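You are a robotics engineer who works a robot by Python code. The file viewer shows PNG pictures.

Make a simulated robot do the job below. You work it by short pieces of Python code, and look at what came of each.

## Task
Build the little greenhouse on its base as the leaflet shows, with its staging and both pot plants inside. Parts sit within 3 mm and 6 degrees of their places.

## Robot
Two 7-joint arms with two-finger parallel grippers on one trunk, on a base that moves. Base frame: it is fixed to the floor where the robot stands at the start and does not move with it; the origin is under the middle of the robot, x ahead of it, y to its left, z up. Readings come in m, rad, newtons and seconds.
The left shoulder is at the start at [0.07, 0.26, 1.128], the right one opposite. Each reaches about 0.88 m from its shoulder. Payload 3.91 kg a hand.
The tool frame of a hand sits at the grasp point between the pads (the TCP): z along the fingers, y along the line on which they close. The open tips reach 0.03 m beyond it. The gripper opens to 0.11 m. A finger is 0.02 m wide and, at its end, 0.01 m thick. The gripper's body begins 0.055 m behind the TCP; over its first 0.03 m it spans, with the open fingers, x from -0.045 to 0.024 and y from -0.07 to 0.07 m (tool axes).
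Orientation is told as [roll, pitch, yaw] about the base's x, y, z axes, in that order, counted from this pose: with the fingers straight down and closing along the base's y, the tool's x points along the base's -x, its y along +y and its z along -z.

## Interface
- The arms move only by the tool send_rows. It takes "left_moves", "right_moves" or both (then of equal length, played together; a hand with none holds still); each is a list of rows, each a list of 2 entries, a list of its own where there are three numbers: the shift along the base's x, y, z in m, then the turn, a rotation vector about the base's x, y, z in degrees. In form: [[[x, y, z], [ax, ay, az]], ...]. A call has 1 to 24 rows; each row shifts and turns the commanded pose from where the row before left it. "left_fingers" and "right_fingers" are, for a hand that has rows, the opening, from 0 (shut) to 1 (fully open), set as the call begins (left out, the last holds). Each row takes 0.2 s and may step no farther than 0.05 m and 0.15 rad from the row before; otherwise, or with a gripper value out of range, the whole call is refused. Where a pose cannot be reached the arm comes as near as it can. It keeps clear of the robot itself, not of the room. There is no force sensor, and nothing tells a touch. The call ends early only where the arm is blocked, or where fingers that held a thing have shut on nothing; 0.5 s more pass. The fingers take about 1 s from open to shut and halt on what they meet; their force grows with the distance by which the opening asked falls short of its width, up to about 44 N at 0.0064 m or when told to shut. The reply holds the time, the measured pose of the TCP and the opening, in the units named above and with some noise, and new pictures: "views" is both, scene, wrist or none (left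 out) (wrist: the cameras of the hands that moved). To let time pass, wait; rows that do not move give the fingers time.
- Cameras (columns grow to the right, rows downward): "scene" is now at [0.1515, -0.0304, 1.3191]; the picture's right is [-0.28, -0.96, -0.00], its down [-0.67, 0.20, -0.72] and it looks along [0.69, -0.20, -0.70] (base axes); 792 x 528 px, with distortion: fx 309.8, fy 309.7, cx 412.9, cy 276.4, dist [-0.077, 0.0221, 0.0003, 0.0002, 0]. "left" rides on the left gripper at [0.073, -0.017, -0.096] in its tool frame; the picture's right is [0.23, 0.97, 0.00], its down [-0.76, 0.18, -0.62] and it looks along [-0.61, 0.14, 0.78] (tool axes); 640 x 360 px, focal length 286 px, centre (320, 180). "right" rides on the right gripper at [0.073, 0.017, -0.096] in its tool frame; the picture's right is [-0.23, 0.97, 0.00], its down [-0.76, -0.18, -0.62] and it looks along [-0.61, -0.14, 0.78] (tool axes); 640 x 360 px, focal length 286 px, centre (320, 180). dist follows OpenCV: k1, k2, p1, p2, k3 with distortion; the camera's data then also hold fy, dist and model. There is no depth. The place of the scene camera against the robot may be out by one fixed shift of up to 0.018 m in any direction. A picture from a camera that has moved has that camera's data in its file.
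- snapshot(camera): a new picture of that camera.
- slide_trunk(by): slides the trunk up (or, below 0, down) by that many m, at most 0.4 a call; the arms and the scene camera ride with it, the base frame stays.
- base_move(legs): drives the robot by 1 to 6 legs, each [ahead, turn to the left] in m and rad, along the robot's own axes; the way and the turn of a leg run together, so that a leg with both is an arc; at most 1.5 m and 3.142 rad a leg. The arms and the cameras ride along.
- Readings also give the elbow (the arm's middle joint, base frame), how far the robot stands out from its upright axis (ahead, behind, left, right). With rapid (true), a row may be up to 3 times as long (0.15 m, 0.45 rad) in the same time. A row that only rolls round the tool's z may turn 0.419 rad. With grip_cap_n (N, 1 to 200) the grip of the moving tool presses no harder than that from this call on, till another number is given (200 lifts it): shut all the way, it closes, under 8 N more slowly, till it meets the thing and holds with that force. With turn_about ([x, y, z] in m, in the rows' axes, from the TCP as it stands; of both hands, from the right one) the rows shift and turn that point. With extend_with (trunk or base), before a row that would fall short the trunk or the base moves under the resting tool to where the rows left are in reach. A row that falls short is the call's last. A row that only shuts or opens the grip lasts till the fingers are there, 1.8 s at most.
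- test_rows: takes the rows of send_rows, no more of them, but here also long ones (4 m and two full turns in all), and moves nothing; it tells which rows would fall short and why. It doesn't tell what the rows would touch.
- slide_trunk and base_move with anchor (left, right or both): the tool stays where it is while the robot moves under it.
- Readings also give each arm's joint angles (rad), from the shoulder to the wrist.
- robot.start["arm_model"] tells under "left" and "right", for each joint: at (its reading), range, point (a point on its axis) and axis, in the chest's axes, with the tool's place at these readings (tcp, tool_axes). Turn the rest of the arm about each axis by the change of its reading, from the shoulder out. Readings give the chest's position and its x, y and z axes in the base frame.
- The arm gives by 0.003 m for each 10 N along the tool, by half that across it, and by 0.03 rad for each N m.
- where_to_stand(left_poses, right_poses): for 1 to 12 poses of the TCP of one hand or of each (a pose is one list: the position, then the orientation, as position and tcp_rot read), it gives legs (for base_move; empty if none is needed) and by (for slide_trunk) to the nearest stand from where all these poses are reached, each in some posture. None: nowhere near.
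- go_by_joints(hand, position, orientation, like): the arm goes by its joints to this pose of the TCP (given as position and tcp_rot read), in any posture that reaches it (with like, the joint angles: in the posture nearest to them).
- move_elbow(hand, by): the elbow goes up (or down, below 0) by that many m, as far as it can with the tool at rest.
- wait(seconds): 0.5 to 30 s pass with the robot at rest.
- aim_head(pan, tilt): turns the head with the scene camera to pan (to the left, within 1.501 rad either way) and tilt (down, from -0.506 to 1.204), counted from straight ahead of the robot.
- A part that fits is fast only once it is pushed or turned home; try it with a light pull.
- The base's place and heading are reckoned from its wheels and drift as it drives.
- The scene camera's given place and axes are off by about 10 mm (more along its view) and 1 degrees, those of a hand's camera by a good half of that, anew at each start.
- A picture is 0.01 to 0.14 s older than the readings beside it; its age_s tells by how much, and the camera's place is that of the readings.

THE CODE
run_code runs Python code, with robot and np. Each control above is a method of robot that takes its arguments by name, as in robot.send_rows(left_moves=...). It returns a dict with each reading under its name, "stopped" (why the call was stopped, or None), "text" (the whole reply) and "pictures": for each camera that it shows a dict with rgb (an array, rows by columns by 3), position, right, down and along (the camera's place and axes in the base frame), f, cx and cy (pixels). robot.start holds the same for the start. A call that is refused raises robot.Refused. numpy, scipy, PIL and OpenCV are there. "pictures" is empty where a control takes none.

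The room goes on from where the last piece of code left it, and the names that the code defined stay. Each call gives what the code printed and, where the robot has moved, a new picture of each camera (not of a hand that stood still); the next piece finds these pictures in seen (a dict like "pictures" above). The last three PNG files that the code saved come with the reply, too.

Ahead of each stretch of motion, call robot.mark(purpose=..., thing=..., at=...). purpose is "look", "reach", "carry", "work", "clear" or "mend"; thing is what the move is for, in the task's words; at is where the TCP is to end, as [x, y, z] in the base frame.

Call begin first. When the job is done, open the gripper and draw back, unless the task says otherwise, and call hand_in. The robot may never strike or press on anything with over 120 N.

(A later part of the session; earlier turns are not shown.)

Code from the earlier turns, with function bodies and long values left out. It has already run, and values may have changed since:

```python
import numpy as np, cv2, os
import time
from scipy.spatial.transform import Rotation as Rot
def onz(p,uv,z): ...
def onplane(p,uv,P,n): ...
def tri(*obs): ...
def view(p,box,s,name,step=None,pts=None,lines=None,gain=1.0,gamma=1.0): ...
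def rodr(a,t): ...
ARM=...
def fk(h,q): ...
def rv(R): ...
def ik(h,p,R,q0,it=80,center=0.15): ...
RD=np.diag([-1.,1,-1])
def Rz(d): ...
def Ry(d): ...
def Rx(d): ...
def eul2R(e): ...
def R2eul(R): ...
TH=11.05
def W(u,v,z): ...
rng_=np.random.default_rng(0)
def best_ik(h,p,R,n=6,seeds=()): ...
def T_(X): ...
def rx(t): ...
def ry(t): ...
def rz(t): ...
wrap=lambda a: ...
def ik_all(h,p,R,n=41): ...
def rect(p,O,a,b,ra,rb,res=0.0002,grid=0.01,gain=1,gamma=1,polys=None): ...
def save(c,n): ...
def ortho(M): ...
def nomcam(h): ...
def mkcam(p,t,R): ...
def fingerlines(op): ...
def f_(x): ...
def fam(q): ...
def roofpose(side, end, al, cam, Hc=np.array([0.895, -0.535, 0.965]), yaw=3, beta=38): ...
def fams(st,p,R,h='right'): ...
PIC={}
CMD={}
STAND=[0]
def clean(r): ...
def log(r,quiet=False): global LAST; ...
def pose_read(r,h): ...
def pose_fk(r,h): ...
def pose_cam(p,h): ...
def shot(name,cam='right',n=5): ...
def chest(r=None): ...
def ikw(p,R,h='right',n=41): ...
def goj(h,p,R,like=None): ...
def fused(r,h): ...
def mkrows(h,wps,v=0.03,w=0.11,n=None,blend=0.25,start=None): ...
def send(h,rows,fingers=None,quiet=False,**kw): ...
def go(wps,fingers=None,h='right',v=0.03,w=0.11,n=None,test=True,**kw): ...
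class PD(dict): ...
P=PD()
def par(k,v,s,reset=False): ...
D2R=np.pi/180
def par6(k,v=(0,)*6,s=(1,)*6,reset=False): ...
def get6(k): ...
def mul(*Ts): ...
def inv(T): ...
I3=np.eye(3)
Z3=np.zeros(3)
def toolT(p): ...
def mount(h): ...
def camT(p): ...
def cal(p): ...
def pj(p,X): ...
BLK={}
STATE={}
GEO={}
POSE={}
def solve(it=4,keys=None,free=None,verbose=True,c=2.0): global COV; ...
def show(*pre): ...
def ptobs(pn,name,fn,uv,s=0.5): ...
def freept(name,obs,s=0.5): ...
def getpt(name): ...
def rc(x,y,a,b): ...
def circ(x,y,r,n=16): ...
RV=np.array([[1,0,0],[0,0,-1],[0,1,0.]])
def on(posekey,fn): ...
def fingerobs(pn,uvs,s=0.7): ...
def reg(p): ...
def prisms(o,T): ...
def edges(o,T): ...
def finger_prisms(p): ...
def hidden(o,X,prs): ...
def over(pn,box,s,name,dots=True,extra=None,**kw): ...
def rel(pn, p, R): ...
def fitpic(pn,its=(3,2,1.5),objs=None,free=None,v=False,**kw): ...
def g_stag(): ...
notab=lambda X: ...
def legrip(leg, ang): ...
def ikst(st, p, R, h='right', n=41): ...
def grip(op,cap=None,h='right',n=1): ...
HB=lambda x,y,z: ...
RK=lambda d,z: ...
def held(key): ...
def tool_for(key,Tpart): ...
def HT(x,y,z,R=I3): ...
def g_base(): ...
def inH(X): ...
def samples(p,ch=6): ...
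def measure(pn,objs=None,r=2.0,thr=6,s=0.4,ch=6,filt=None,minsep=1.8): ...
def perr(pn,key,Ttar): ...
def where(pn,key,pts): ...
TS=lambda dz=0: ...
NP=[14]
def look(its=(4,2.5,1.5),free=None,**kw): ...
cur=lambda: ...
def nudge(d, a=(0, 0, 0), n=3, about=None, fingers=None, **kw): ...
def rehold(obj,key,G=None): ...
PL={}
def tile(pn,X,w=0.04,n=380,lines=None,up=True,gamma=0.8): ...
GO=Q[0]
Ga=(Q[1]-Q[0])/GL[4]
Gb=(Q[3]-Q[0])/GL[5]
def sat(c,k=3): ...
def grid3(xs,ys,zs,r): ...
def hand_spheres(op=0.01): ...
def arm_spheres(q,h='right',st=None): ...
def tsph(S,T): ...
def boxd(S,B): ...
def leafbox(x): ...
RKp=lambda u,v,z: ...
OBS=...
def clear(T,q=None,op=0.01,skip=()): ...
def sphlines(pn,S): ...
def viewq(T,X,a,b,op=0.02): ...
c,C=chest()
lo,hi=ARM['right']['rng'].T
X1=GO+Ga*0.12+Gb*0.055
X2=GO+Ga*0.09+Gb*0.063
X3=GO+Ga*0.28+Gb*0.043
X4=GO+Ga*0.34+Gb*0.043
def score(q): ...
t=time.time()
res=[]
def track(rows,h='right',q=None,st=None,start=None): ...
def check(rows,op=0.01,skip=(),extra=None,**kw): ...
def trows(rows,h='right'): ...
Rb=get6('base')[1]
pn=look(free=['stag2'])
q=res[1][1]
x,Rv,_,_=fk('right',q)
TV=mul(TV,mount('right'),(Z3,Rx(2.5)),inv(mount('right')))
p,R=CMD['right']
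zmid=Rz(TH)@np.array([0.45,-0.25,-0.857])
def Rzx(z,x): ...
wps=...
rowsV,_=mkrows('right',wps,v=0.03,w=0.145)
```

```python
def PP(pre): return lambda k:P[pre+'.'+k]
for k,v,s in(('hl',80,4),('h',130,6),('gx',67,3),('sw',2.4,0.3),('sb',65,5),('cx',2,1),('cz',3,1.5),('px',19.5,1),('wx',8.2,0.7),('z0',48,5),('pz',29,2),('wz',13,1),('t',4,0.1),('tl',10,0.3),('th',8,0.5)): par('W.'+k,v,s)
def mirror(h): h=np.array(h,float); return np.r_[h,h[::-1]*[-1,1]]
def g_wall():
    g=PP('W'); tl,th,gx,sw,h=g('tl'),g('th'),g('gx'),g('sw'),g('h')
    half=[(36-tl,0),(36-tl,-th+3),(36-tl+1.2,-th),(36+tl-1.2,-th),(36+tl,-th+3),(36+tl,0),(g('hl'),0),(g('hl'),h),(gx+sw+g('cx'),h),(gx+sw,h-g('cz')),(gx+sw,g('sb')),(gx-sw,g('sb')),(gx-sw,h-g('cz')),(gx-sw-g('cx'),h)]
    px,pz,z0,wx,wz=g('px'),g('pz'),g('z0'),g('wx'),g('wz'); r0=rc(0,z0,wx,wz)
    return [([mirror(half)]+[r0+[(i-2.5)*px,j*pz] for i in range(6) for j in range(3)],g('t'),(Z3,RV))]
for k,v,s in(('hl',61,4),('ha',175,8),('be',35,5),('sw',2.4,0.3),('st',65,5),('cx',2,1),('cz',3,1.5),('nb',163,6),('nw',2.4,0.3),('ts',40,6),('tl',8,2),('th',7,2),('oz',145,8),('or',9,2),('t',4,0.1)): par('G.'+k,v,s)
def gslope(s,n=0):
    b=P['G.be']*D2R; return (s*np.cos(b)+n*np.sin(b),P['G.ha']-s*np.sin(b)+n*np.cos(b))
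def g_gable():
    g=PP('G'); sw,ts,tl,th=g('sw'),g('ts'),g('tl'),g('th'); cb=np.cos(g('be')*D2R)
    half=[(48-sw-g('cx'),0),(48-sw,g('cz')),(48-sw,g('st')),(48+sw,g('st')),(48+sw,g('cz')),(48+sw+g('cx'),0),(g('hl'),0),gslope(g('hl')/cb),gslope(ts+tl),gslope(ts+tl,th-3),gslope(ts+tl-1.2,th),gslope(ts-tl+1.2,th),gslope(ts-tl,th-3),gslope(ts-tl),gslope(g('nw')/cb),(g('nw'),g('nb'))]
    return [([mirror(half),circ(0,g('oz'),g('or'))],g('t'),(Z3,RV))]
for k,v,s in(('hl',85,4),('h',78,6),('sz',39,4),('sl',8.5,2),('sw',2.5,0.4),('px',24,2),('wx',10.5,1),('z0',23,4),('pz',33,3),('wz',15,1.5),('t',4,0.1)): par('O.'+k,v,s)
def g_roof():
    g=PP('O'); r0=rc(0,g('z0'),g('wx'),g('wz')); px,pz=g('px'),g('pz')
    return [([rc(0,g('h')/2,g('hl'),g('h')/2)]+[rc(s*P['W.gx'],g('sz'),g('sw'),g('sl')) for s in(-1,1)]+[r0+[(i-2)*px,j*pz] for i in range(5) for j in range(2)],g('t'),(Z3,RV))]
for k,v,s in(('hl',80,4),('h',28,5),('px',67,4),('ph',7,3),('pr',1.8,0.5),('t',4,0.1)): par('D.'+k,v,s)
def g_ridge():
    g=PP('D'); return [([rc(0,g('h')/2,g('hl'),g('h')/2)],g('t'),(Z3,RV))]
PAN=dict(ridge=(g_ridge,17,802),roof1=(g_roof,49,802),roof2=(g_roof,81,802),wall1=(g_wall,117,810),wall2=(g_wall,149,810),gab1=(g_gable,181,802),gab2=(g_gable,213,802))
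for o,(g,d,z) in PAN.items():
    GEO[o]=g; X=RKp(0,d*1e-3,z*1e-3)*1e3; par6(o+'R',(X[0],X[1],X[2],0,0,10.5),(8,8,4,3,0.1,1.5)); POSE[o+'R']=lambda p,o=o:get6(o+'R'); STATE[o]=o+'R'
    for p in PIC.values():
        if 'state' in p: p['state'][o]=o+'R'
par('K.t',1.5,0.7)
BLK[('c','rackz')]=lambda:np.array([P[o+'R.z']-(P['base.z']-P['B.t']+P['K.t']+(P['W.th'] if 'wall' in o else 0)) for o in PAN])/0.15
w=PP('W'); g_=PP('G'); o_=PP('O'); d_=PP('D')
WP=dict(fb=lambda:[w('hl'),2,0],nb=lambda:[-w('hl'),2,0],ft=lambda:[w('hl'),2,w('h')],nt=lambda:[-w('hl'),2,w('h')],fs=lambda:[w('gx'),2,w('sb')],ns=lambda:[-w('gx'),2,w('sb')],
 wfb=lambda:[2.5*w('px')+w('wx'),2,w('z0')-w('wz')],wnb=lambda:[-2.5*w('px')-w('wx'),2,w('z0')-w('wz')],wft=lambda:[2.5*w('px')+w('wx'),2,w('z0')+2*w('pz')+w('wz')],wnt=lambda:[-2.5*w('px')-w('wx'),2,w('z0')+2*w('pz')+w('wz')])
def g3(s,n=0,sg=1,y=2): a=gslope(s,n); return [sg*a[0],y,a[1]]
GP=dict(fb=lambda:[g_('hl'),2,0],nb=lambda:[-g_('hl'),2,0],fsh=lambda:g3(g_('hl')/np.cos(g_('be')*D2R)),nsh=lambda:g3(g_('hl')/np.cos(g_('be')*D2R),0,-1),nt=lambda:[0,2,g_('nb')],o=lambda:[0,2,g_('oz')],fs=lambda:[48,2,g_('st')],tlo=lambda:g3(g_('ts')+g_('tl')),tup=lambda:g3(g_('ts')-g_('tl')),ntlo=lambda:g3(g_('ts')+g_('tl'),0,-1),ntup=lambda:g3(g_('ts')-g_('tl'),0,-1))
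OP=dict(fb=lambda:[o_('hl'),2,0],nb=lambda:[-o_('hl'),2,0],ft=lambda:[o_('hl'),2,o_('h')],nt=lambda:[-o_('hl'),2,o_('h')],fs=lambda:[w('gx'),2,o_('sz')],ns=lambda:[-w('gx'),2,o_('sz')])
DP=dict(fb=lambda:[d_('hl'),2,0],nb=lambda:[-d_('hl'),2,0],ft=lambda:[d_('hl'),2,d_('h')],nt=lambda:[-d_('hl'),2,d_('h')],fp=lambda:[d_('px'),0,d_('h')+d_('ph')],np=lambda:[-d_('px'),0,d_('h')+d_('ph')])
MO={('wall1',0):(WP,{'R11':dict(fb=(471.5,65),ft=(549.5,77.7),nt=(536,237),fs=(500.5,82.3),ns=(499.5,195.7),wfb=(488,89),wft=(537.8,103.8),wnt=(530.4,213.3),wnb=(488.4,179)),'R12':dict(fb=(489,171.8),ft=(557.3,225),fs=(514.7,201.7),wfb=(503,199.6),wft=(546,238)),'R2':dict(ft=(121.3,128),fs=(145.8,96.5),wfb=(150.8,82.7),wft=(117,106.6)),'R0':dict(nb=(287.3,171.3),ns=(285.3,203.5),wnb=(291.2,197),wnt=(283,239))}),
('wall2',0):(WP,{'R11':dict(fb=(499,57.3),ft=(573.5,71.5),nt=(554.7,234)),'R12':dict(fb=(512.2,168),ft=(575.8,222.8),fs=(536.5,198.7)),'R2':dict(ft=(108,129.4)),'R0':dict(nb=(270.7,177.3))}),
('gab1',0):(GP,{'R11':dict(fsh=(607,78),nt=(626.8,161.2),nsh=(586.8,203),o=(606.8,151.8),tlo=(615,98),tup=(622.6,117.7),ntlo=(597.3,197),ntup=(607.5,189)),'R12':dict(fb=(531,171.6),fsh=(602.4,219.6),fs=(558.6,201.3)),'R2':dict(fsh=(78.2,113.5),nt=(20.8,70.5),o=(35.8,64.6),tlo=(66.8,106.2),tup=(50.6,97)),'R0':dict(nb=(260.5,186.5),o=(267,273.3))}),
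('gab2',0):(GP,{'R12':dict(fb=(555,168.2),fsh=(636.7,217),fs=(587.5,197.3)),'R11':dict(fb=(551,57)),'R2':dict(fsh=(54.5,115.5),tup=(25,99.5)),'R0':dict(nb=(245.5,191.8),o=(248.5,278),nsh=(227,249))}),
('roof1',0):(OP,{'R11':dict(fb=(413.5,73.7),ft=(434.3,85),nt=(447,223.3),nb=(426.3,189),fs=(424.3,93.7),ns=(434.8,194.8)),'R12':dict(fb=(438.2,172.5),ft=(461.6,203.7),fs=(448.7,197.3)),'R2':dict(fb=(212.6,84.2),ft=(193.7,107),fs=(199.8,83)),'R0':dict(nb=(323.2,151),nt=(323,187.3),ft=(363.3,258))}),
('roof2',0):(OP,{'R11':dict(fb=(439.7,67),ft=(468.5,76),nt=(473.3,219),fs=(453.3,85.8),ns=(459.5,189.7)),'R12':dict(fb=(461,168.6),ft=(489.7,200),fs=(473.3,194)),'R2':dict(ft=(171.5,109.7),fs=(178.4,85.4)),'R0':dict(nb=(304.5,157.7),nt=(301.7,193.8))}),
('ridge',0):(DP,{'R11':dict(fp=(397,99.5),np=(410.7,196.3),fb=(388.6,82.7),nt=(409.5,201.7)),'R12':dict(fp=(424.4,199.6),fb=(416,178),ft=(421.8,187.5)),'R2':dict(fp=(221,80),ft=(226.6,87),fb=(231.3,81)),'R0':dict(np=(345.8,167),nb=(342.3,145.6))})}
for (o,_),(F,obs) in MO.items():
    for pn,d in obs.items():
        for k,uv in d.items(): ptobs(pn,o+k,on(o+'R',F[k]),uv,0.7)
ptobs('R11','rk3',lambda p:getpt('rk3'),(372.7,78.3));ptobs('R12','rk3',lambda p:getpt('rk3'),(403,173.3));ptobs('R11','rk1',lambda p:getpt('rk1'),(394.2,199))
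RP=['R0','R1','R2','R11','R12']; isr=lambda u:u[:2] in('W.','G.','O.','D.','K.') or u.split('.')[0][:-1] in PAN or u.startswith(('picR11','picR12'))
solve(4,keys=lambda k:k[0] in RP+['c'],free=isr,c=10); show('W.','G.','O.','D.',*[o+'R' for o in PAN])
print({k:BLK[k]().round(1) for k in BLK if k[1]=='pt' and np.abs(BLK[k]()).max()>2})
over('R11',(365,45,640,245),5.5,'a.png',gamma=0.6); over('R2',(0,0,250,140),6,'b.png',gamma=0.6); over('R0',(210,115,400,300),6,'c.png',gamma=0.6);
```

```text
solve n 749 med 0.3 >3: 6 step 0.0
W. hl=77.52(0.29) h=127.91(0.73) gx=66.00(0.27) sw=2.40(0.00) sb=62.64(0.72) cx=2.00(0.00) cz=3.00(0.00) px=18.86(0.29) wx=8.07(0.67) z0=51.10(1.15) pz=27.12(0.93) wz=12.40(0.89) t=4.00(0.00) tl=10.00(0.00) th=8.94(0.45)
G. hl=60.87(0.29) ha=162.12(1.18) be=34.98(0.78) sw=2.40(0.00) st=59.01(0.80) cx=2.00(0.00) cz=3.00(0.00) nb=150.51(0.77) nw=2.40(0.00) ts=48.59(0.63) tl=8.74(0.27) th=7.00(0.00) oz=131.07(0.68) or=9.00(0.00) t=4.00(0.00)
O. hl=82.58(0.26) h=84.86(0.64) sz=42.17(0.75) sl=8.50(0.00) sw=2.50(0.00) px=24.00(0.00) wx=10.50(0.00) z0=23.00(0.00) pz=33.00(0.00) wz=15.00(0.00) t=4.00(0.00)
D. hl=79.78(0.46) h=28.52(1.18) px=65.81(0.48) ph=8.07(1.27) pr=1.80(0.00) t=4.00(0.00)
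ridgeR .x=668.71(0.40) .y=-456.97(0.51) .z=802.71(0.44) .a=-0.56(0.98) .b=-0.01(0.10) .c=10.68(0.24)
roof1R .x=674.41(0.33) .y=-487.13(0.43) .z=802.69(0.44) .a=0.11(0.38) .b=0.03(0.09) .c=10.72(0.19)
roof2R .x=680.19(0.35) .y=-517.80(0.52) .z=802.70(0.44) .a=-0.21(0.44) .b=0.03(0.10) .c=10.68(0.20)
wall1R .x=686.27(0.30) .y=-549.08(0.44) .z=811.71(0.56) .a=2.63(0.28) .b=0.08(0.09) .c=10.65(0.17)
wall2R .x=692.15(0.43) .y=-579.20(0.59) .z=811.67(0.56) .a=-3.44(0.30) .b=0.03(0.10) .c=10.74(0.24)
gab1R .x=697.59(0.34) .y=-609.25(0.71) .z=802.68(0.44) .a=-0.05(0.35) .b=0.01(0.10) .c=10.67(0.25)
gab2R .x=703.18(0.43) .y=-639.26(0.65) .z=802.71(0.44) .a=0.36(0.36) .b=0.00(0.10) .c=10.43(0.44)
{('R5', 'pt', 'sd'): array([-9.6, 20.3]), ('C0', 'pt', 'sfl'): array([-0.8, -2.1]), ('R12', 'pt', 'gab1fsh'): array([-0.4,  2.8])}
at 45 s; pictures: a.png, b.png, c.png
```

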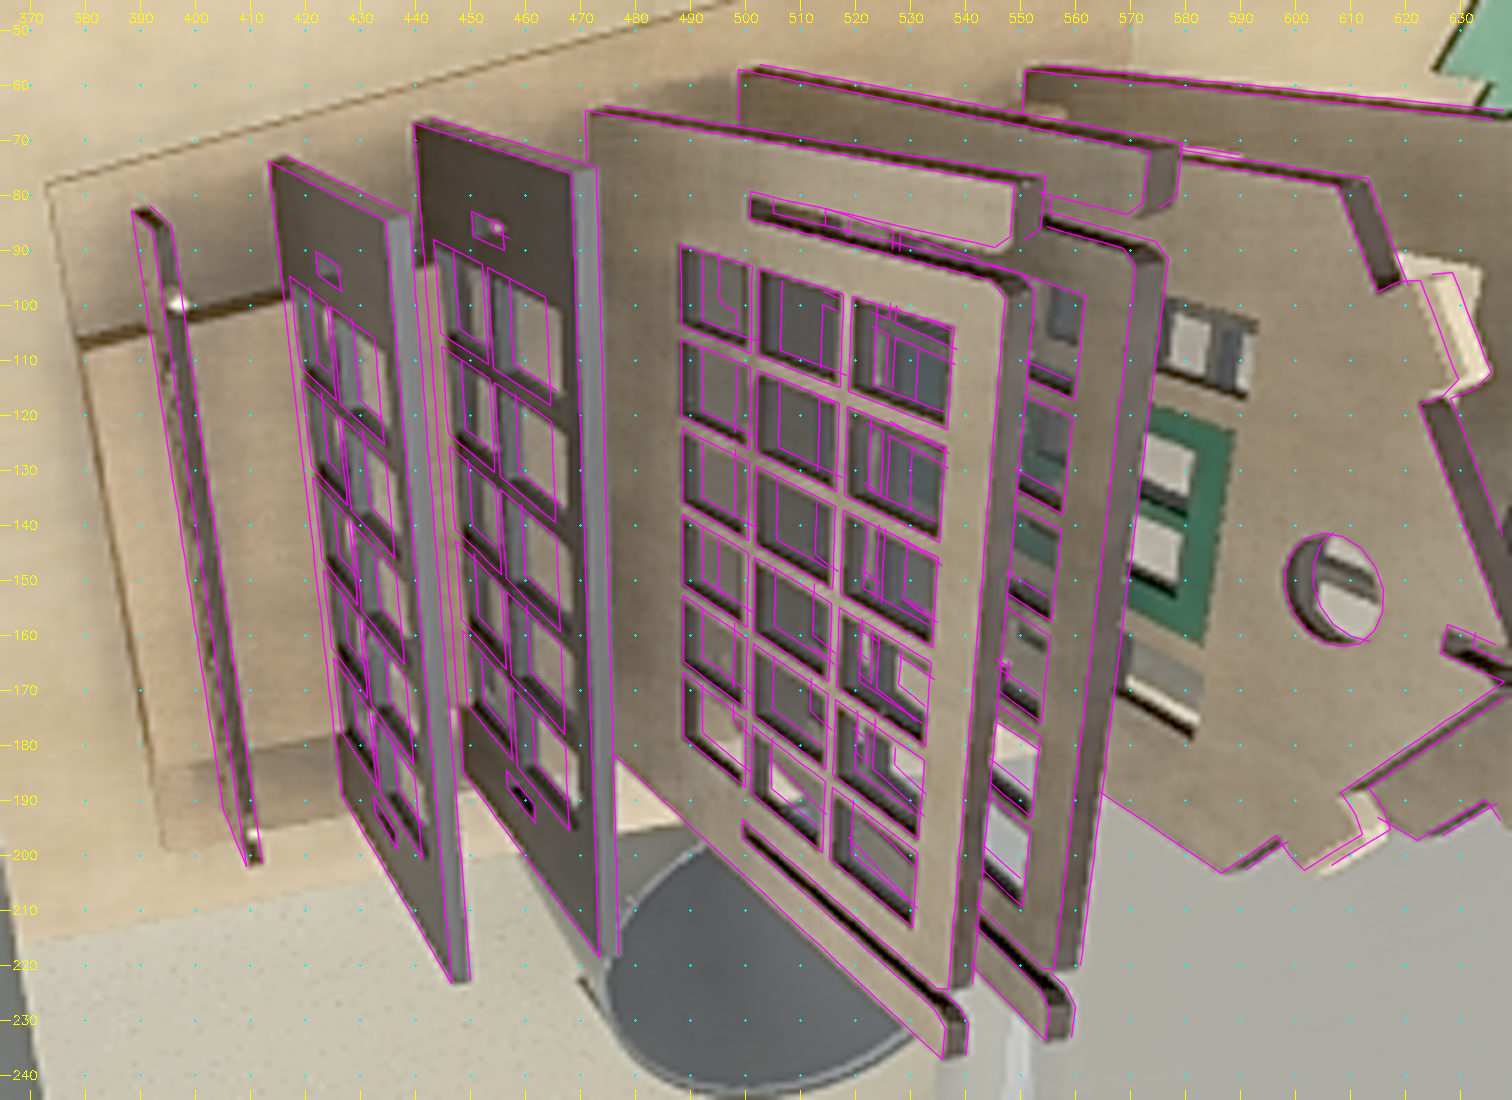

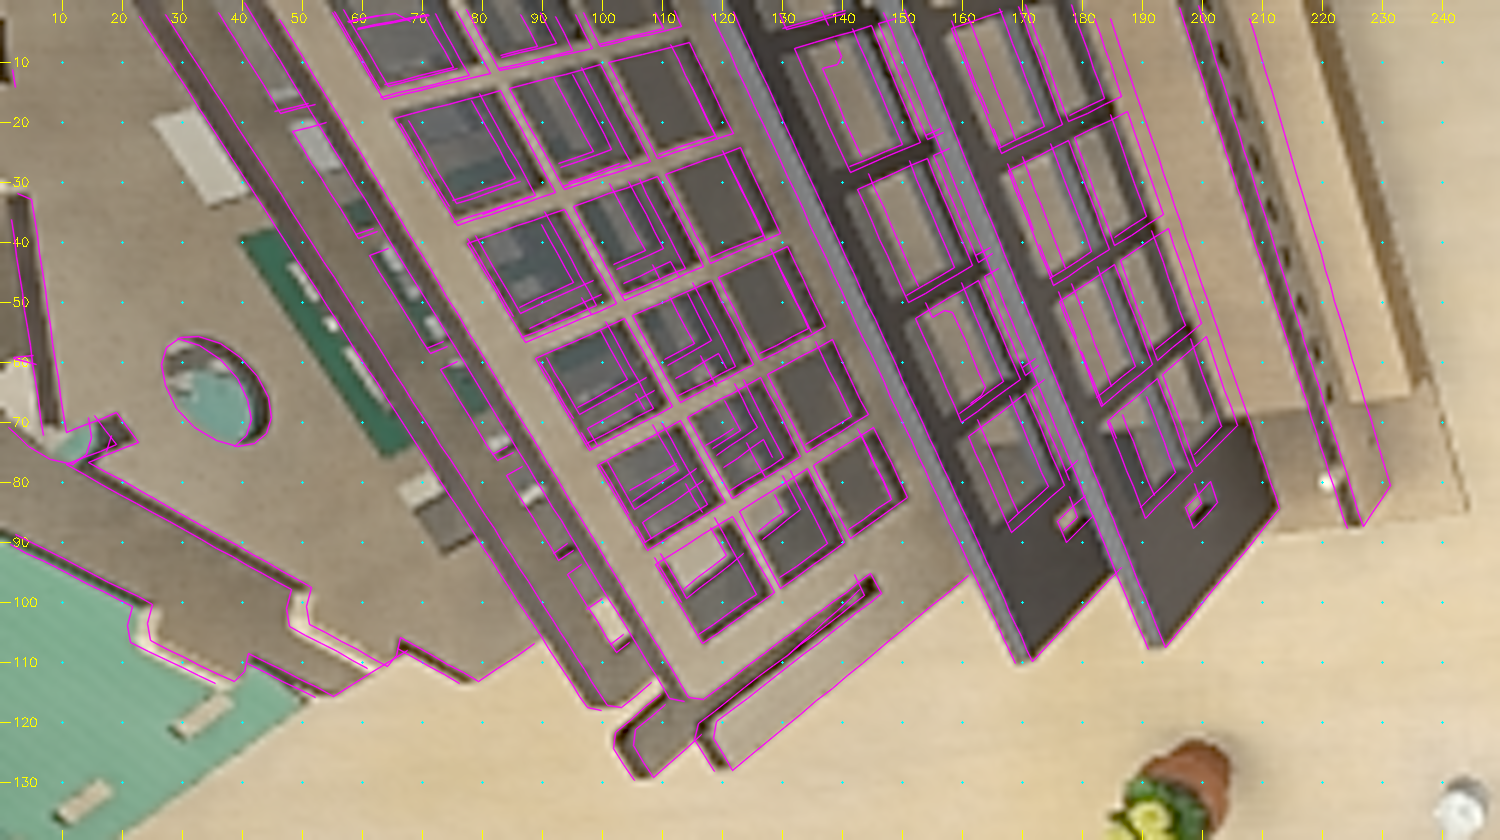

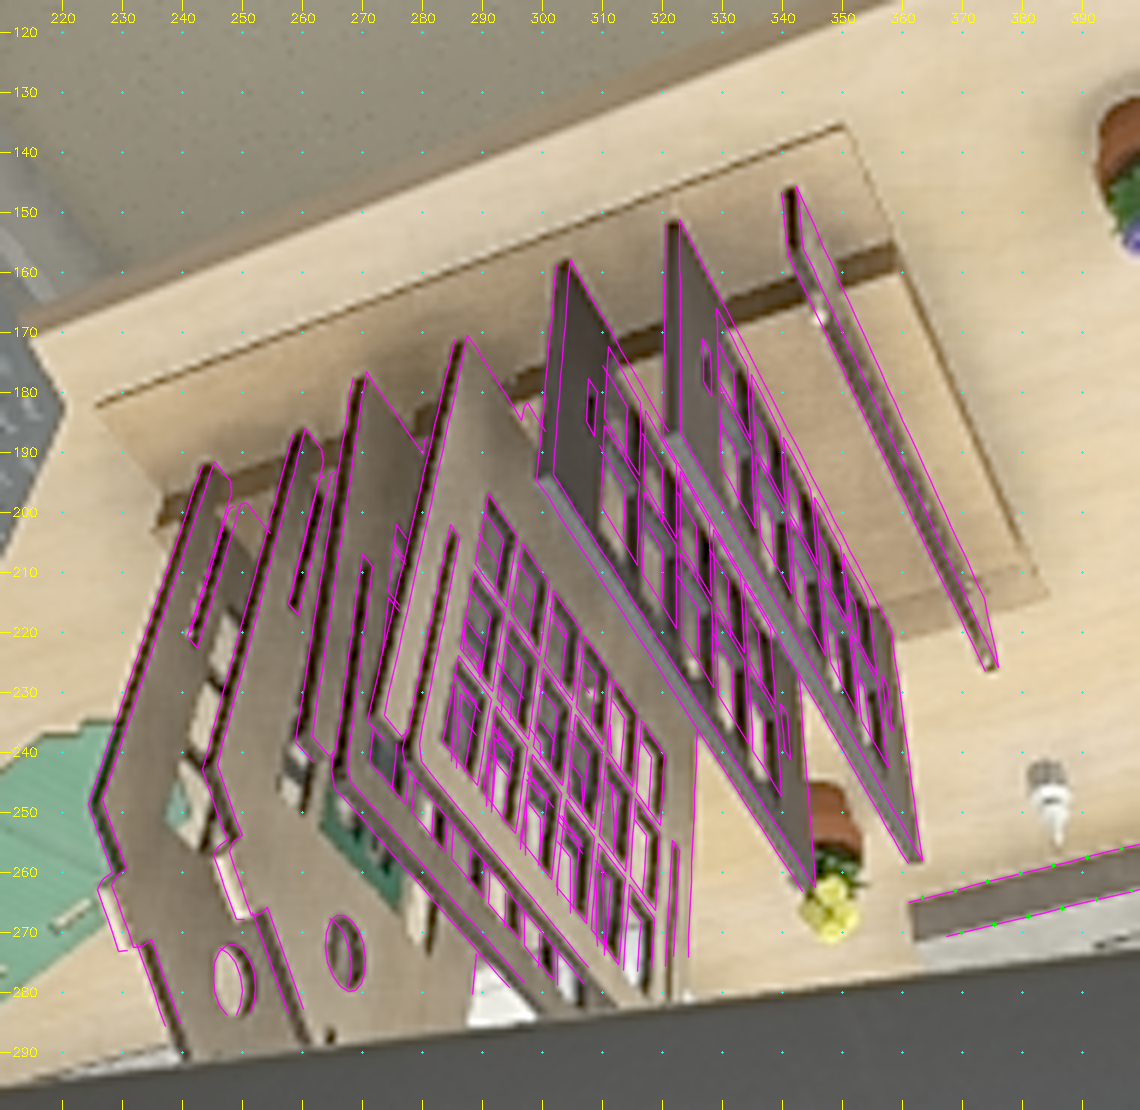

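```python
BLK.pop(('R5','pt','sd'))
def panbox(T,hl,z0,z1,t=0.003): return (T[0]+T[1][:,2]*(z0+z1)/2e3,T[1],np.array([hl*1e-3,t,(z1-z0)/2e3]))
for k in('rackroof','rackwall','rackgab'): OBS.pop(k,None)
EXT=dict(ridge=(80,0,37),roof=(83,0,85),wall=(78,0,128),gab=(61,0,161))
for o in PAN: OBS[o]=panbox(get6(o+'R'),*EXT[o.rstrip('12')])
check(rowsV,0.02)
robot.mark(purpose='look',thing='pot plants',at=TV[0].round(3).tolist())
send('right',rowsV)
NP[0]+=1; pn=cur(); reg(shot(pn,n=20))
a=rect(cal(pn),GO,Ga,Gb,(0.06,0.16),(0.02,0.09),0.00007,grid=0,gamma=0.6); save(a,'a.png')
save(rect(cal(pn),GO,Ga,Gb,(0.2,0.42),(0.0,0.2),0.00018,grid=0,gamma=0.6),'b.png')
```

```text
rows 24 {'table': (57, 0), 'base': (39, 0), 'stag': (26, 0), 'yellow': (29, 0), 'roof1': (52, 0), 'roof2': (52, 0), 'wall1': (56, 0), 'gab2': (53, 23)} end q [ 1.76  1.98 -1.79  0.65 -0.68 -0.08  0.88]
t 50.6 R [ 0.8968 -0.7602  0.9659] [-35.64 -32.26  12.49] op 0.0197 q [ 1.63  1.97 -1.86  0.7  -0.6   0.    1.05] chest [0.2099, 0.0223, 1.2]
   meas-cmd mm [-0.3  0.   0.5] deg [ 0.09 -0.27 -0.05]
at 51 s; pictures: scene, right, a.png, b.png
```

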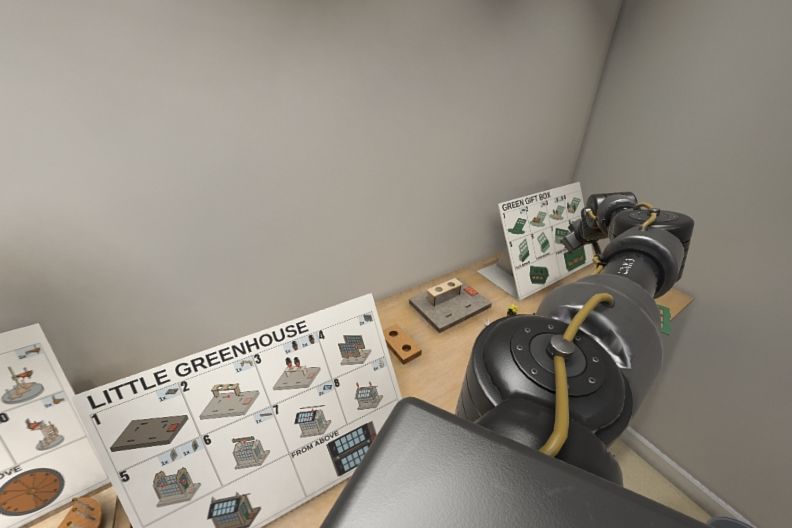

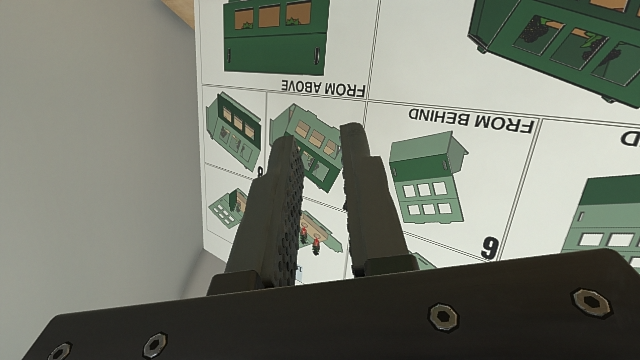

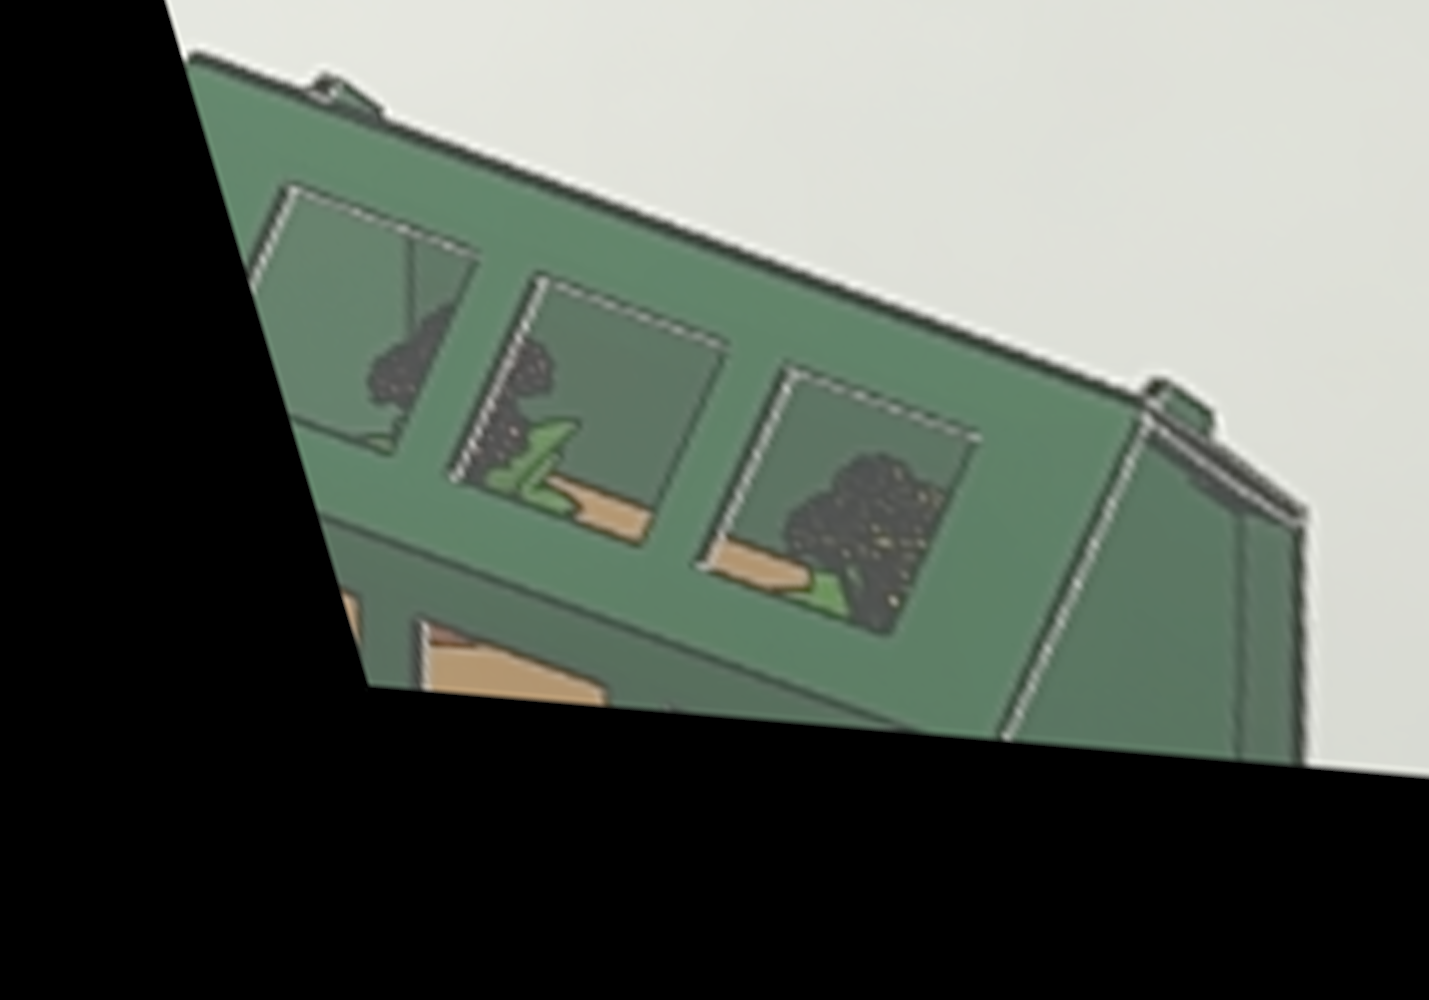

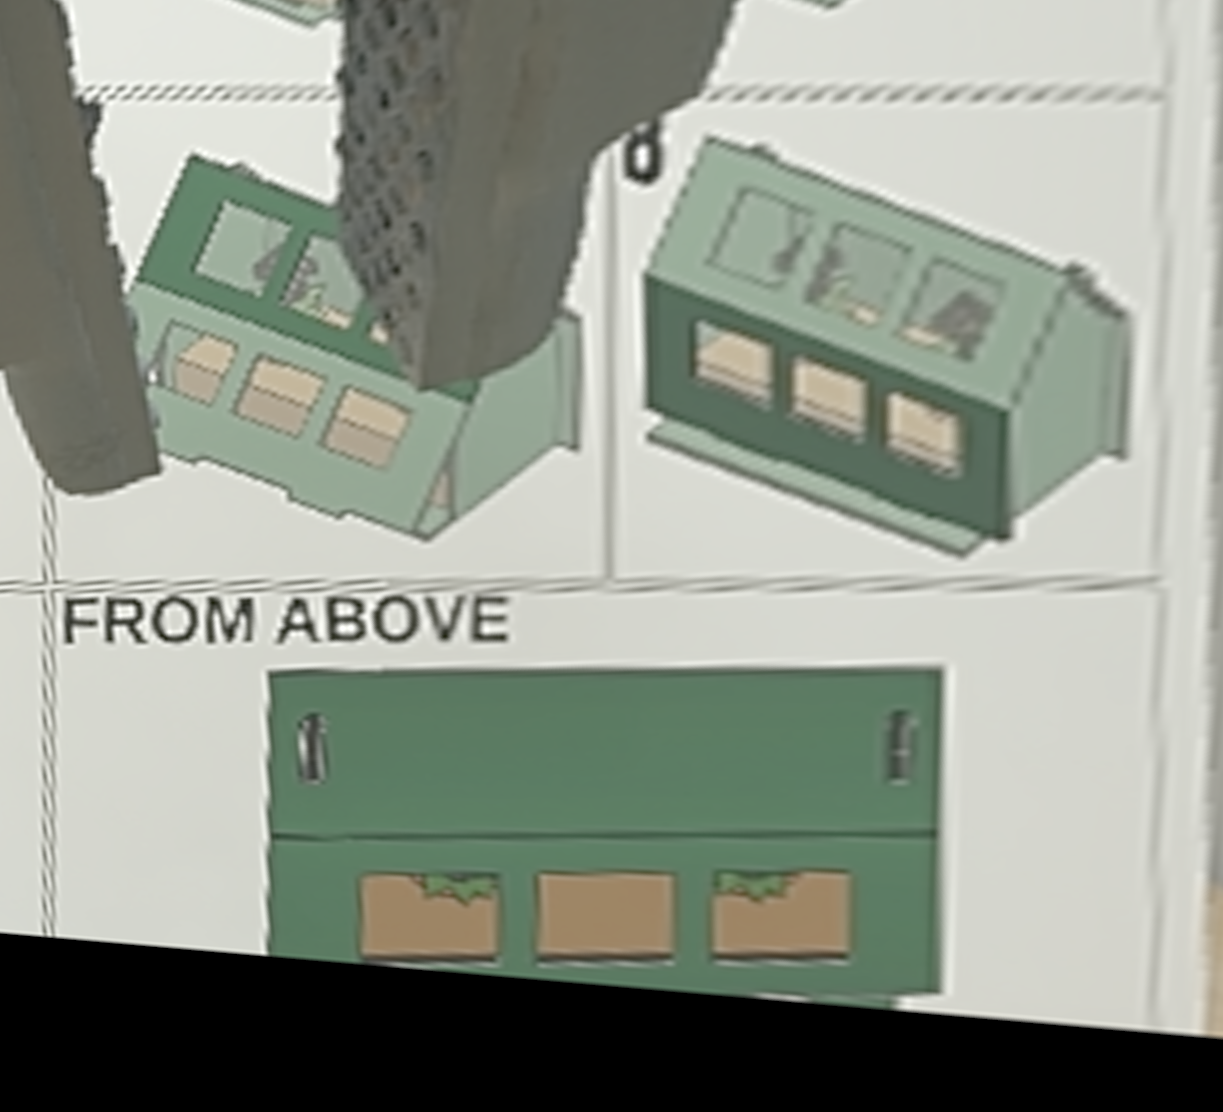

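```python
im=PIC[cur()]['rgb']; c_=view(PIC[cur()],(510,5,635,85),12,None,gain=2.2,step=10); save(sat(c_,1.8),'a.png')
Y=im.mean(2); mx=cv2.dilate(Y,np.ones((3,3))); med=cv2.medianBlur(Y.astype(np.float32),5)
for name,(x0,x1,y0,y1) in dict(right=(520,550,15,48),left=(578,625,33,68)).items():
    ink=np.median(im[y0:y1,x0:x1][Y[y0:y1,x0:x1]<np.percentile(Y[y0:y1,x0:x1],20)],0); print(name,'ink',ink)
    for y in range(y0,y1):
        for x in range(x0,x1):
            if Y[y,x]==mx[y,x] and med[y,x]<ink.mean()+7 and Y[y,x]>ink.mean()+9: print('  ',x,y,im[y,x].round(0),'sum3x3-ink',(im[y-1:y+2,x-1:x+2]-ink).sum((0,1)).round(0))
for k,pn_ in dict(red='R7',pink='R3',yellow='R12',purple='R0').items():
    u,v=np.round(pj(PIC[pn_],PL[k][0][None])[0]).astype(int); print(k,np.percentile(PIC[pn_]['rgb'][v-3:v+4,u-3:u+4].reshape(-1,3),65,axis=0))
```

```text
right ink [35.75 39.05 34.5 ]
   541 18 [72. 94. 65.] sum3x3-ink [125. 287.  90.]
   532 20 [111. 113. 101.] sum3x3-ink [94. 99. 53.]
   529 24 [64. 67. 60.] sum3x3-ink [39. 53. 30.]
   538 24 [70. 80. 68.] sum3x3-ink [ 90. 138.  89.]
   545 26 [54. 60. 54.] sum3x3-ink [52. 54. 33.]
   527 27 [53. 56. 49.] sum3x3-ink [40. 49. 24.]
   533 27 [60. 60. 56.] sum3x3-ink [49. 28. 27.]
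   538 27 [66. 67. 62.] sum3x3-ink [43. 31. 32.]
   535 28 [55. 56. 52.] sum3x3-ink [66. 46. 49.]
   546 28 [54. 56. 52.] sum3x3-ink [24. 21. 25.]
   525 29 [74. 78. 68.] sum3x3-ink [57. 80. 35.]
   528 29 [56. 58. 52.] sum3x3-ink [54. 35. 27.]
   531 29 [95. 96. 83.] sum3x3-ink [153. 130.  85.]
   540 29 [54. 55. 50.] sum3x3-ink [68. 49. 55.]
   543 29 [46. 47. 44.] sum3x3-ink [44. 27. 41.]
   546 30 [45. 47. 44.] sum3x3-ink [18. 22. 27.]
   525 31 [54. 55. 51.] sum3x3-ink [33. 20. 21.]
   532 31 [69. 70. 63.] sum3x3-ink [63. 45. 29.]
   523 33 [48. 50. 47.] sum3x3-ink [24. 21. 24.]
   529 34 [50. 51. 48.] sum3x3-ink [46. 31. 49.]
   521 35 [57. 60. 51.] sum3x3-ink [74. 88. 48.]
   537 35 [51. 53. 50.] sum3x3-ink [43. 34. 48.]
   523 36 [74. 75. 68.] sum3x3-ink [88. 73. 55.]
   526 37 [46. 47. 44.] sum3x3-ink [45. 31. 42.]
   526 39 [60. 62. 56.] sum3x3-ink [69. 60. 58.]
left ink [36.8  41.65 36.6 ]
   587 33 [ 80. 103.  71.] sum3x3-ink [190. 307. 102.]
   597 41 [61. 61. 58.] sum3x3-ink [53. 26. 33.]
   595 43 [54. 54. 52.] sum3x3-ink [58. 12. 37.]
   598 44 [54. 54. 52.] sum3x3-ink [46. -1. 33.]
   593 45 [97. 92. 90.] sum3x3-ink [126.  57.  83.]
   595 46 [50. 49. 48.] sum3x3-ink [55.  2. 37.]
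   611 52 [56. 58. 54.] sum3x3-ink [48. 43. 45.]
   615 52 [60. 59. 57.] sum3x3-ink [73. 27. 61.]
   585 53 [47. 48. 47.] sum3x3-ink [30.  8. 29.]
   617 53 [50. 49. 48.] sum3x3-ink [55. 17. 50.]
   589 54 [52. 51. 49.] sum3x3-ink [55.  4. 35.]
   586 55 [56. 55. 54.] sum3x3-ink [60.  7. 43.]
   612 55 [49. 49. 48.] sum3x3-ink [57. 15. 53.]
   584 56 [63. 61. 59.] sum3x3-ink [76. 30. 56.]
   584 58 [51. 52. 49.] sum3x3-ink [33. 14. 24.]
   607 58 [48. 48. 47.] sum3x3-ink [48. 19. 50.]
red [124.84  54.8   57.04]
pink [195.76 147.04 141.44]
yellow [174.84 170.48  53.24]
purple [ 89.7667  76.7333 151.    ]
at 51 s; pictures: a.png
```

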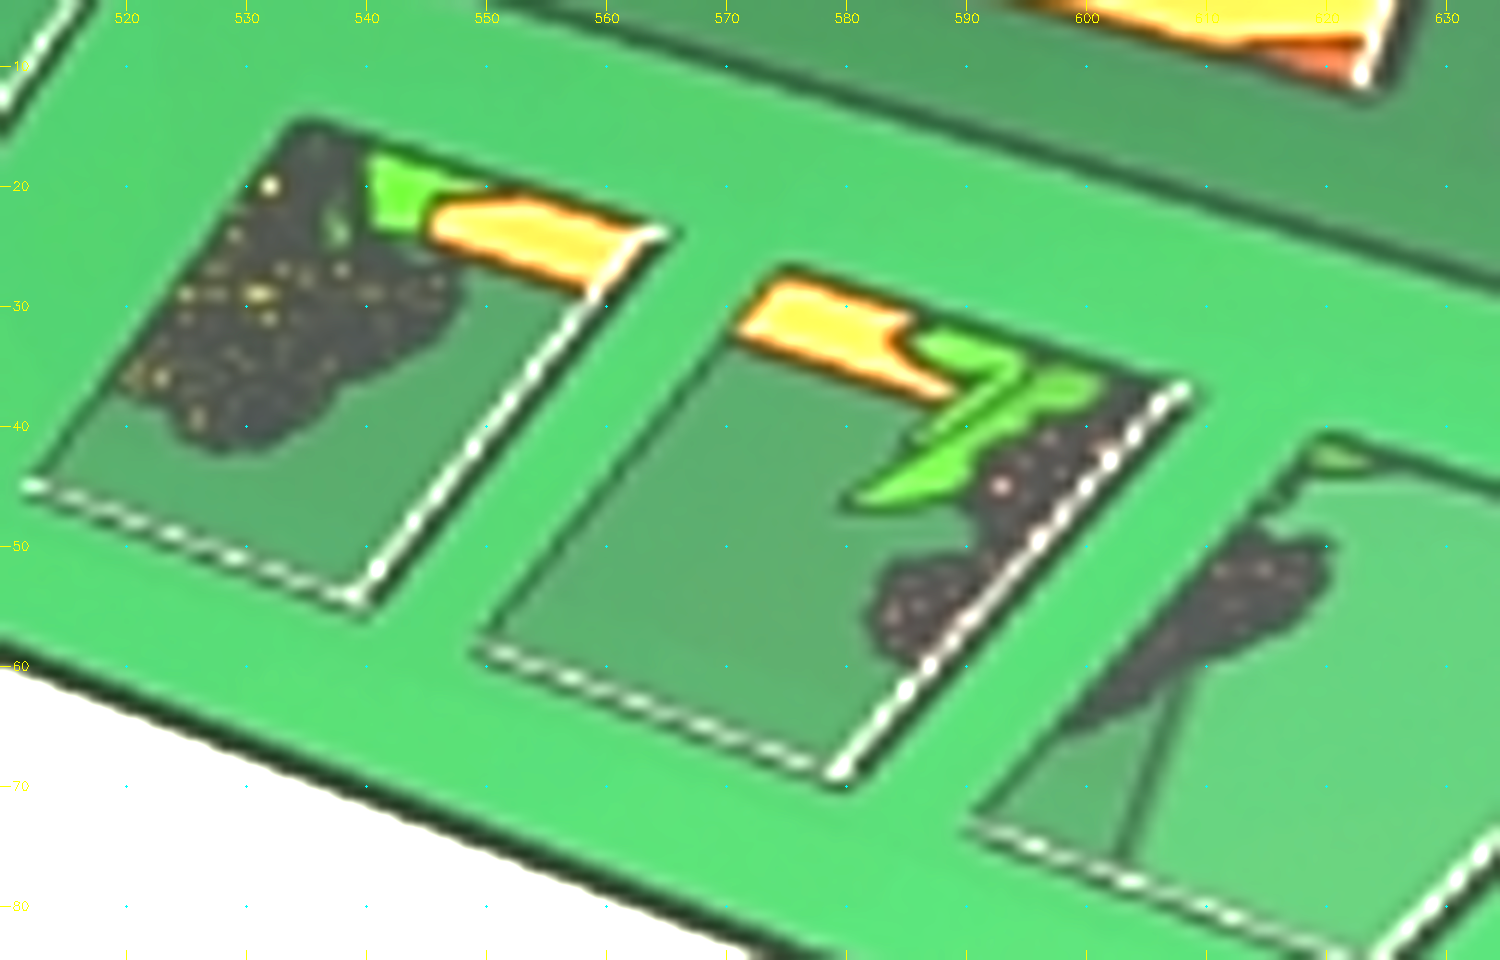

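```python
fitpic(cur())
F2=tri((cal('C0'),(265.3,377.3)),(cal('C2'),(344.3,416)),(cal('R11'),(68,268)),(cal('C7'),(417.3,404.5))); F1=tri((cal('R12'),(417.5,114.5)),(cal('R2'),(243,134.5)),(cal('R0'),(384.5,247))); print(F1,F2)
def leanR(az,lean,cam=1):
    # fingers point along azimuth az, lean from vertical; cam=1 camera on upper side
    return Rz(az)@Ry(-lean)@(Rz(180) if cam==1 else I3)@RD
for name,X in(('red',np.r_[PL['red'][0][:2],0.822]),('fin2',np.r_[F2[0][:2],0.807]),('purple',np.r_[PL['purple'][0][:2],0.822])):
    for tz in(1.2,1.3,1.4):
        print(name,tz)
        for lean in(0,20,40):
            o=[]
            for az in(range(0,360,45) if lean else [0]):
                R=leanR(az,lean); s=[x for x in ikst((0.21,0.022,40.2,tz),X-0.03*R[:,2],R,n=31)]
                d={}
                for mg,q,e in s: d.setdefault(fam(q),(round(mg,2),q.round(1)))
                if d: o.append('%d:'%az+' '.join('%s%.2f'%(k,v[0]) for k,v in d.items())+(str(s[0][1].round(1)) if lean==0 else ''))
            print('   ',lean,' | '.join(o))
```

```text
R23 {} {}
   tool [ 0.8985 -0.7588  0.9648] est-cmd [0.25 0.16 0.2 ] [ 0.11 -0.32 -0.04]
(array([ 0.8394, -0.4293,  0.8069]), [array([0.2, 0.2]), array([0.1, 0.3]), array([-0. , -0.2])]) (array([0.4586, 0.1334, 0.8058]), [array([ 0.4, -1.2]), array([ 0.5, -0.6]), array([-0.5, -0.2]), array([-1.3,  1.7])])
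red 1.2
    0 
    20 
    40 135:Di0.04 Do0.04 Co0.03 Ci0.02 Bo0.01 Bi0.01 | 180:Bo0.10 | 270:Bo0.05
red 1.3
    0 0:Ci0.00 Co0.00[-0.6 -0.1  0.2  2.5  0.  -1.9 -2.6]
    20 90:Ci0.03 Co0.03 Do0.03 | 135:Co0.10 Ci0.02 | 180:Co0.13 Ci0.01 | 270:Co0.10 | 315:Co0.02 Ci0.02
    40 0:Ci0.12 | 45:Co0.09 | 90:Ci0.19 Di0.19 Co0.19 | 135:Co0.15 Do0.07 Ci0.02 | 180:Bi0.17 | 225:Bo0.12 | 270:Co0.16
red 1.4
    0 0:Co0.33 Ci0.32[ 0.5  0.9 -1.6  2.2 -1.1 -1.   0.2]
    20 0:Co0.34 Ci0.32 Do0.01 | 45:Ci0.33 Di0.27 Co0.12 | 90:Ci0.36 Co0.35 Do0.23 | 135:Co0.24 Ci0.11 Do0.03 | 180:Ci0.16 Co0.05 | 225:Co0.27 Ci0.04 | 270:Co0.21 Ci0.10 | 315:Ci0.24 Co0.24 Do0.05 Di0.01
    40 0:Ci0.04 Co0.02 | 45:Ci0.27 Di0.23 | 90:Ci0.34 Di0.20 Co0.11 | 135:Bi0.15 Bo0.09 Co0.04 | 180:Ci0.21 Co0.20 Bo0.14 Bi0.06 | 225:Bo0.33 Co0.21 Bi0.01 | 270:Co0.15
fin2 1.2
    0 0:Co0.12[ 1.8 -0.3 -2.3  2.4 -0.8 -0.4  1.5]
    20 135:Co0.04 | 180:Co0.20 | 225:Bo0.25 | 270:Bo0.10 | 315:Co0.05
    40 135:Co0.09 Ci0.04 | 180:Bo0.38 | 225:Bo0.09 | 270:Bo0.11
fin2 1.3
    0 0:Co0.31[ 1.3 -0.  -2.2  2.1 -1.2 -0.5  1.3]
    20 45:Ci0.21 Co0.21 | 90:Co0.22 Ci0.22 | 135:Co0.30 Ci0.12 | 180:Co0.45 | 225:Co0.11 Bo0.06 | 270:Co0.22 Bo0.14 | 315:Co0.06
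    40 45:Ci0.32 Co0.07 | 90:Ci0.17 Co0.09 Di0.03 | 135:Co0.38 Ci0.16 | 180:Bo0.34 Co0.16 | 225:Bo0.07 | 270:Bo0.08
fin2 1.4
    0 0:Co0.38 Ci0.32[ 1.1  0.1 -2.2  1.8 -1.1 -0.7  0.9]
    20 0:Ci0.23 Co0.23 | 45:Ci0.51 Co0.51 | 90:Co0.53 Ci0.40 | 135:Co0.62 Ci0.20 | 180:Co0.34 Ci0.18 | 225:Co0.11 Ci0.05 | 270:Co0.24 Ci0.01 | 315:Co0.11 Ci0.07
    40 0:Ci0.02 Co0.02 | 45:Co0.28 Ci0.21 | 90:Ci0.43 Co0.21 | 135:Co0.45 Ci0.29 | 180:Bo0.20 Co0.02 | 225:Bo0.27 | 270:Bo0.02
purple 1.2
    0 0:Ci0.20 Do0.20 Di0.20[ 1.6  1.   1.9  2.3  1.3 -0.3 -1. ]
    20 0:Di0.13 Do0.13 Ci0.11 | 45:Di0.31 Ci0.31 Do0.20 | 90:Bi0.45 Ai0.44 Ao0.26 | 135:Ao0.23 Ai0.02 | 180:Ao0.39 Bi0.39 Ai0.37 Bo0.24 | 225:Do0.21 Ci0.21 Co0.21 Di0.21 | 270:Ci0.06 Di0.06 Co0.06 Do0.06 | 315:Di0.02 Do0.02 Ci0.00
    40 0:Co0.16 | 45:Ai0.04 Bo0.03 | 90:Ai0.31 Bi0.21 Ao0.18 | 135:Ao0.40 Bi0.20 Ai0.03 | 180:Ao0.62 Bi0.35 Bo0.33 Ai0.13 | 225:Do0.32 Ci0.32 Co0.09 | 270:Ci0.03 Co0.00
purple 1.3
    0 0:Ci0.40 Di0.40 Do0.28 Co0.02[ 2.4  1.4  2.   2.1  0.4 -0.4 -0.9]
    20 0:Ci0.36 Di0.36 Co0.18 | 45:Di0.43 Co0.11 Do0.07 | 90:Bi0.50 Ai0.47 Ao0.08 | 135:Ao0.21 Bi0.12 Do0.11 Ci0.11 Ai0.00 Co0.00 | 180:Ao0.58 Bo0.37 Do0.29 Ci0.23 Bi0.18 Ai0.14 | 225:Do0.43 Ci0.34 Co0.28 | 270:Ci0.29 Do0.29 Co0.20 | 315:Ci0.26 Di0.25 Co0.25 Do0.05
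    40 0:Co0.23 Di0.11 Ci0.02 | 45:Ai0.21 Bo0.12 Bi0.11 Co0.02 Ci0.02 Di0.02 | 90:Ai0.40 Bi0.31 Ao0.11 Bo0.02 | 135:Ao0.09 Bo0.02 | 180:Bo0.50 Bi0.08 | 225:Ci0.45 Co0.23 | 270:Ci0.30 Co0.16 Di0.10 | 315:Co0.25 Do0.24 Ci0.23
purple 1.4
    0 0:Ci0.51 Di0.44 Co0.27 Do0.02[-0.6  1.5 -1.   1.8  0.1 -0.3 -0.9]
    20 0:Ci0.60 Di0.44 Co0.40 | 45:Ci0.60 Di0.43 Co0.18 | 90:Bi0.52 Ai0.46 Co0.15 Do0.05 Ci0.00 | 135:Co0.21 Bo0.09 Do0.05 Ao0.05 Ci0.02 | 180:Bo0.73 Co0.30 Ao0.23 Ci0.05 | 225:Co0.72 Ci0.31 Do0.08 | 270:Co0.58 Ci0.42 Do0.29 | 315:Ci0.55 Co0.38 Di0.38
    40 0:Di0.31 Co0.27 Ci0.24 | 45:Ai0.40 Bi0.31 Ci0.11 Di0.11 Bo0.07 Co0.02 | 90:Bi0.54 Ai0.54 Bo0.23 Ao0.09 | 135:Bo0.55 Ao0.28 Bi0.14 | 180:Bo0.69 Bi0.15 Ao0.01 | 225:Co0.47 Ci0.20 Bi0.17 | 270:Co0.37 Ci0.37 | 315:Co0.39 Ci0.30 Di0.14
at 51 s; pictures: none, as the robot has not moved
```

```python
def dik(q,p,R,h='right',k=0.0,pw=1,it=4,wts=None,mar=0.01):
    lo,hi=ARM[h]['rng'].T; mid=(lo+hi)/2; half=(hi-lo)/2; q=q.copy(); Wt=np.ones(7) if wts is None else np.array(wts,float)
    for i in range(it):
        x,Rx_,Pp,A=fk(h,q); e=np.r_[p-x,0.3*rv(R@Rx_.T)]; J=np.r_[np.cross(A,x-Pp).T,0.3*A.T]; u=(q-mid)/half; g=-k*np.sign(u)*np.abs(u)**pw*(i==0); Wf=Wt.copy()
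        for _ in range(3):
            Ji=(J*Wf).T@np.linalg.inv((J*Wf)@J.T+1e-4*np.eye(6)); dq=Ji@e+g*(Wf>0)-Ji@(J@(g*(Wf>0)))
            bad=((q+dq>hi-mar)&(q>hi-mar-1e-6))|((q+dq<lo+mar)&(q<lo+mar+1e-6))
            if not (bad&(Wf>0)).any(): break
            Wf[bad]=0
        q=np.clip(q+np.clip(dq,-0.3,0.3),lo+mar,hi-mar)
    x,Rx_,_,_=fk(h,q); return q,np.linalg.norm(np.r_[p-x,0.3*rv(R@Rx_.T)])
def simrows(rows,q,start,cC,h='right',sub=2,**kw):
    p,R=start; c,C=cC; out=[]
    for d,w in rows:
        for s in range(sub):
            p=p+np.array(d)/sub; R=Rot.from_rotvec(np.radians(w)/sub).as_matrix()@R; q,e=dik(q,C.T@(p-c),C.T@R,h,**kw)
        out.append(((p,R),q,e<1.5e-3))
    return out
tests=[]
for a,b in(('R3','R4'),('R4','R5'),('R7','R8'),('R8','R9'),('R12','R13'),('R13','R14'),('R21','R22'),('R22','R23')):
    rows=rowsV if b=='R23' else mkrows('right',[PIC[b]['cmd']],start=PIC[a]['cmd'],n=int((PIC[b]['rd']['t']-PIC[a]['rd']['t']-0.3)/0.2))[0]
    tests.append((rows,np.array(PIC[a]['rd']['right_joint angles']),PIC[a]['cmd'],chest(PIC[a]['rd']),np.array(PIC[b]['rd']['right_joint angles'])))
for k,pw in((0,1),(0.01,1),(0.03,1),(0.03,3),(0.1,3),(0.1,7),(0.3,7)):
    print(k,pw,[round(np.linalg.norm(simrows(*t[:4],k=k,pw=pw)[-1][1]-t[4]),2) for t in tests])
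```

```text
0 1 [np.float64(0.02), np.float64(0.01), np.float64(0.03), np.float64(0.02), np.float64(0.04), np.float64(0.04), np.float64(0.02), np.float64(0.01)]
0.01 1 [np.float64(0.03), np.float64(0.02), np.float64(0.03), np.float64(0.03), np.float64(0.02), np.float64(0.11), np.float64(0.04), np.float64(0.05)]
0.03 1 [np.float64(0.07), np.float64(0.05), np.float64(0.03), np.float64(0.08), np.float64(0.08), np.float64(0.24), np.float64(0.14), np.float64(0.11)]
0.03 3 [np.float64(0.02), np.float64(0.02), np.float64(0.09), np.float64(0.06), np.float64(0.01), np.float64(0.16), np.float64(0.09), np.float64(0.02)]
0.1 3 [np.float64(0.04), np.float64(0.04), np.float64(0.17), np.float64(0.15), np.float64(0.08), np.float64(0.42), np.float64(0.32), np.float64(0.04)]
0.1 7 [np.float64(0.08), np.float64(0.04), np.float64(0.11), np.float64(0.07), np.float64(0.03), np.float64(0.17), np.float64(0.13), np.float64(0.01)]
0.3 7 [np.float64(0.13), np.float64(0.05), np.float64(0.19), np.float64(0.14), np.float64(0.02), np.float64(0.4), np.float64(0.39), np.float64(0.01)]
at 51 s; pictures: none, as the robot has not moved
```

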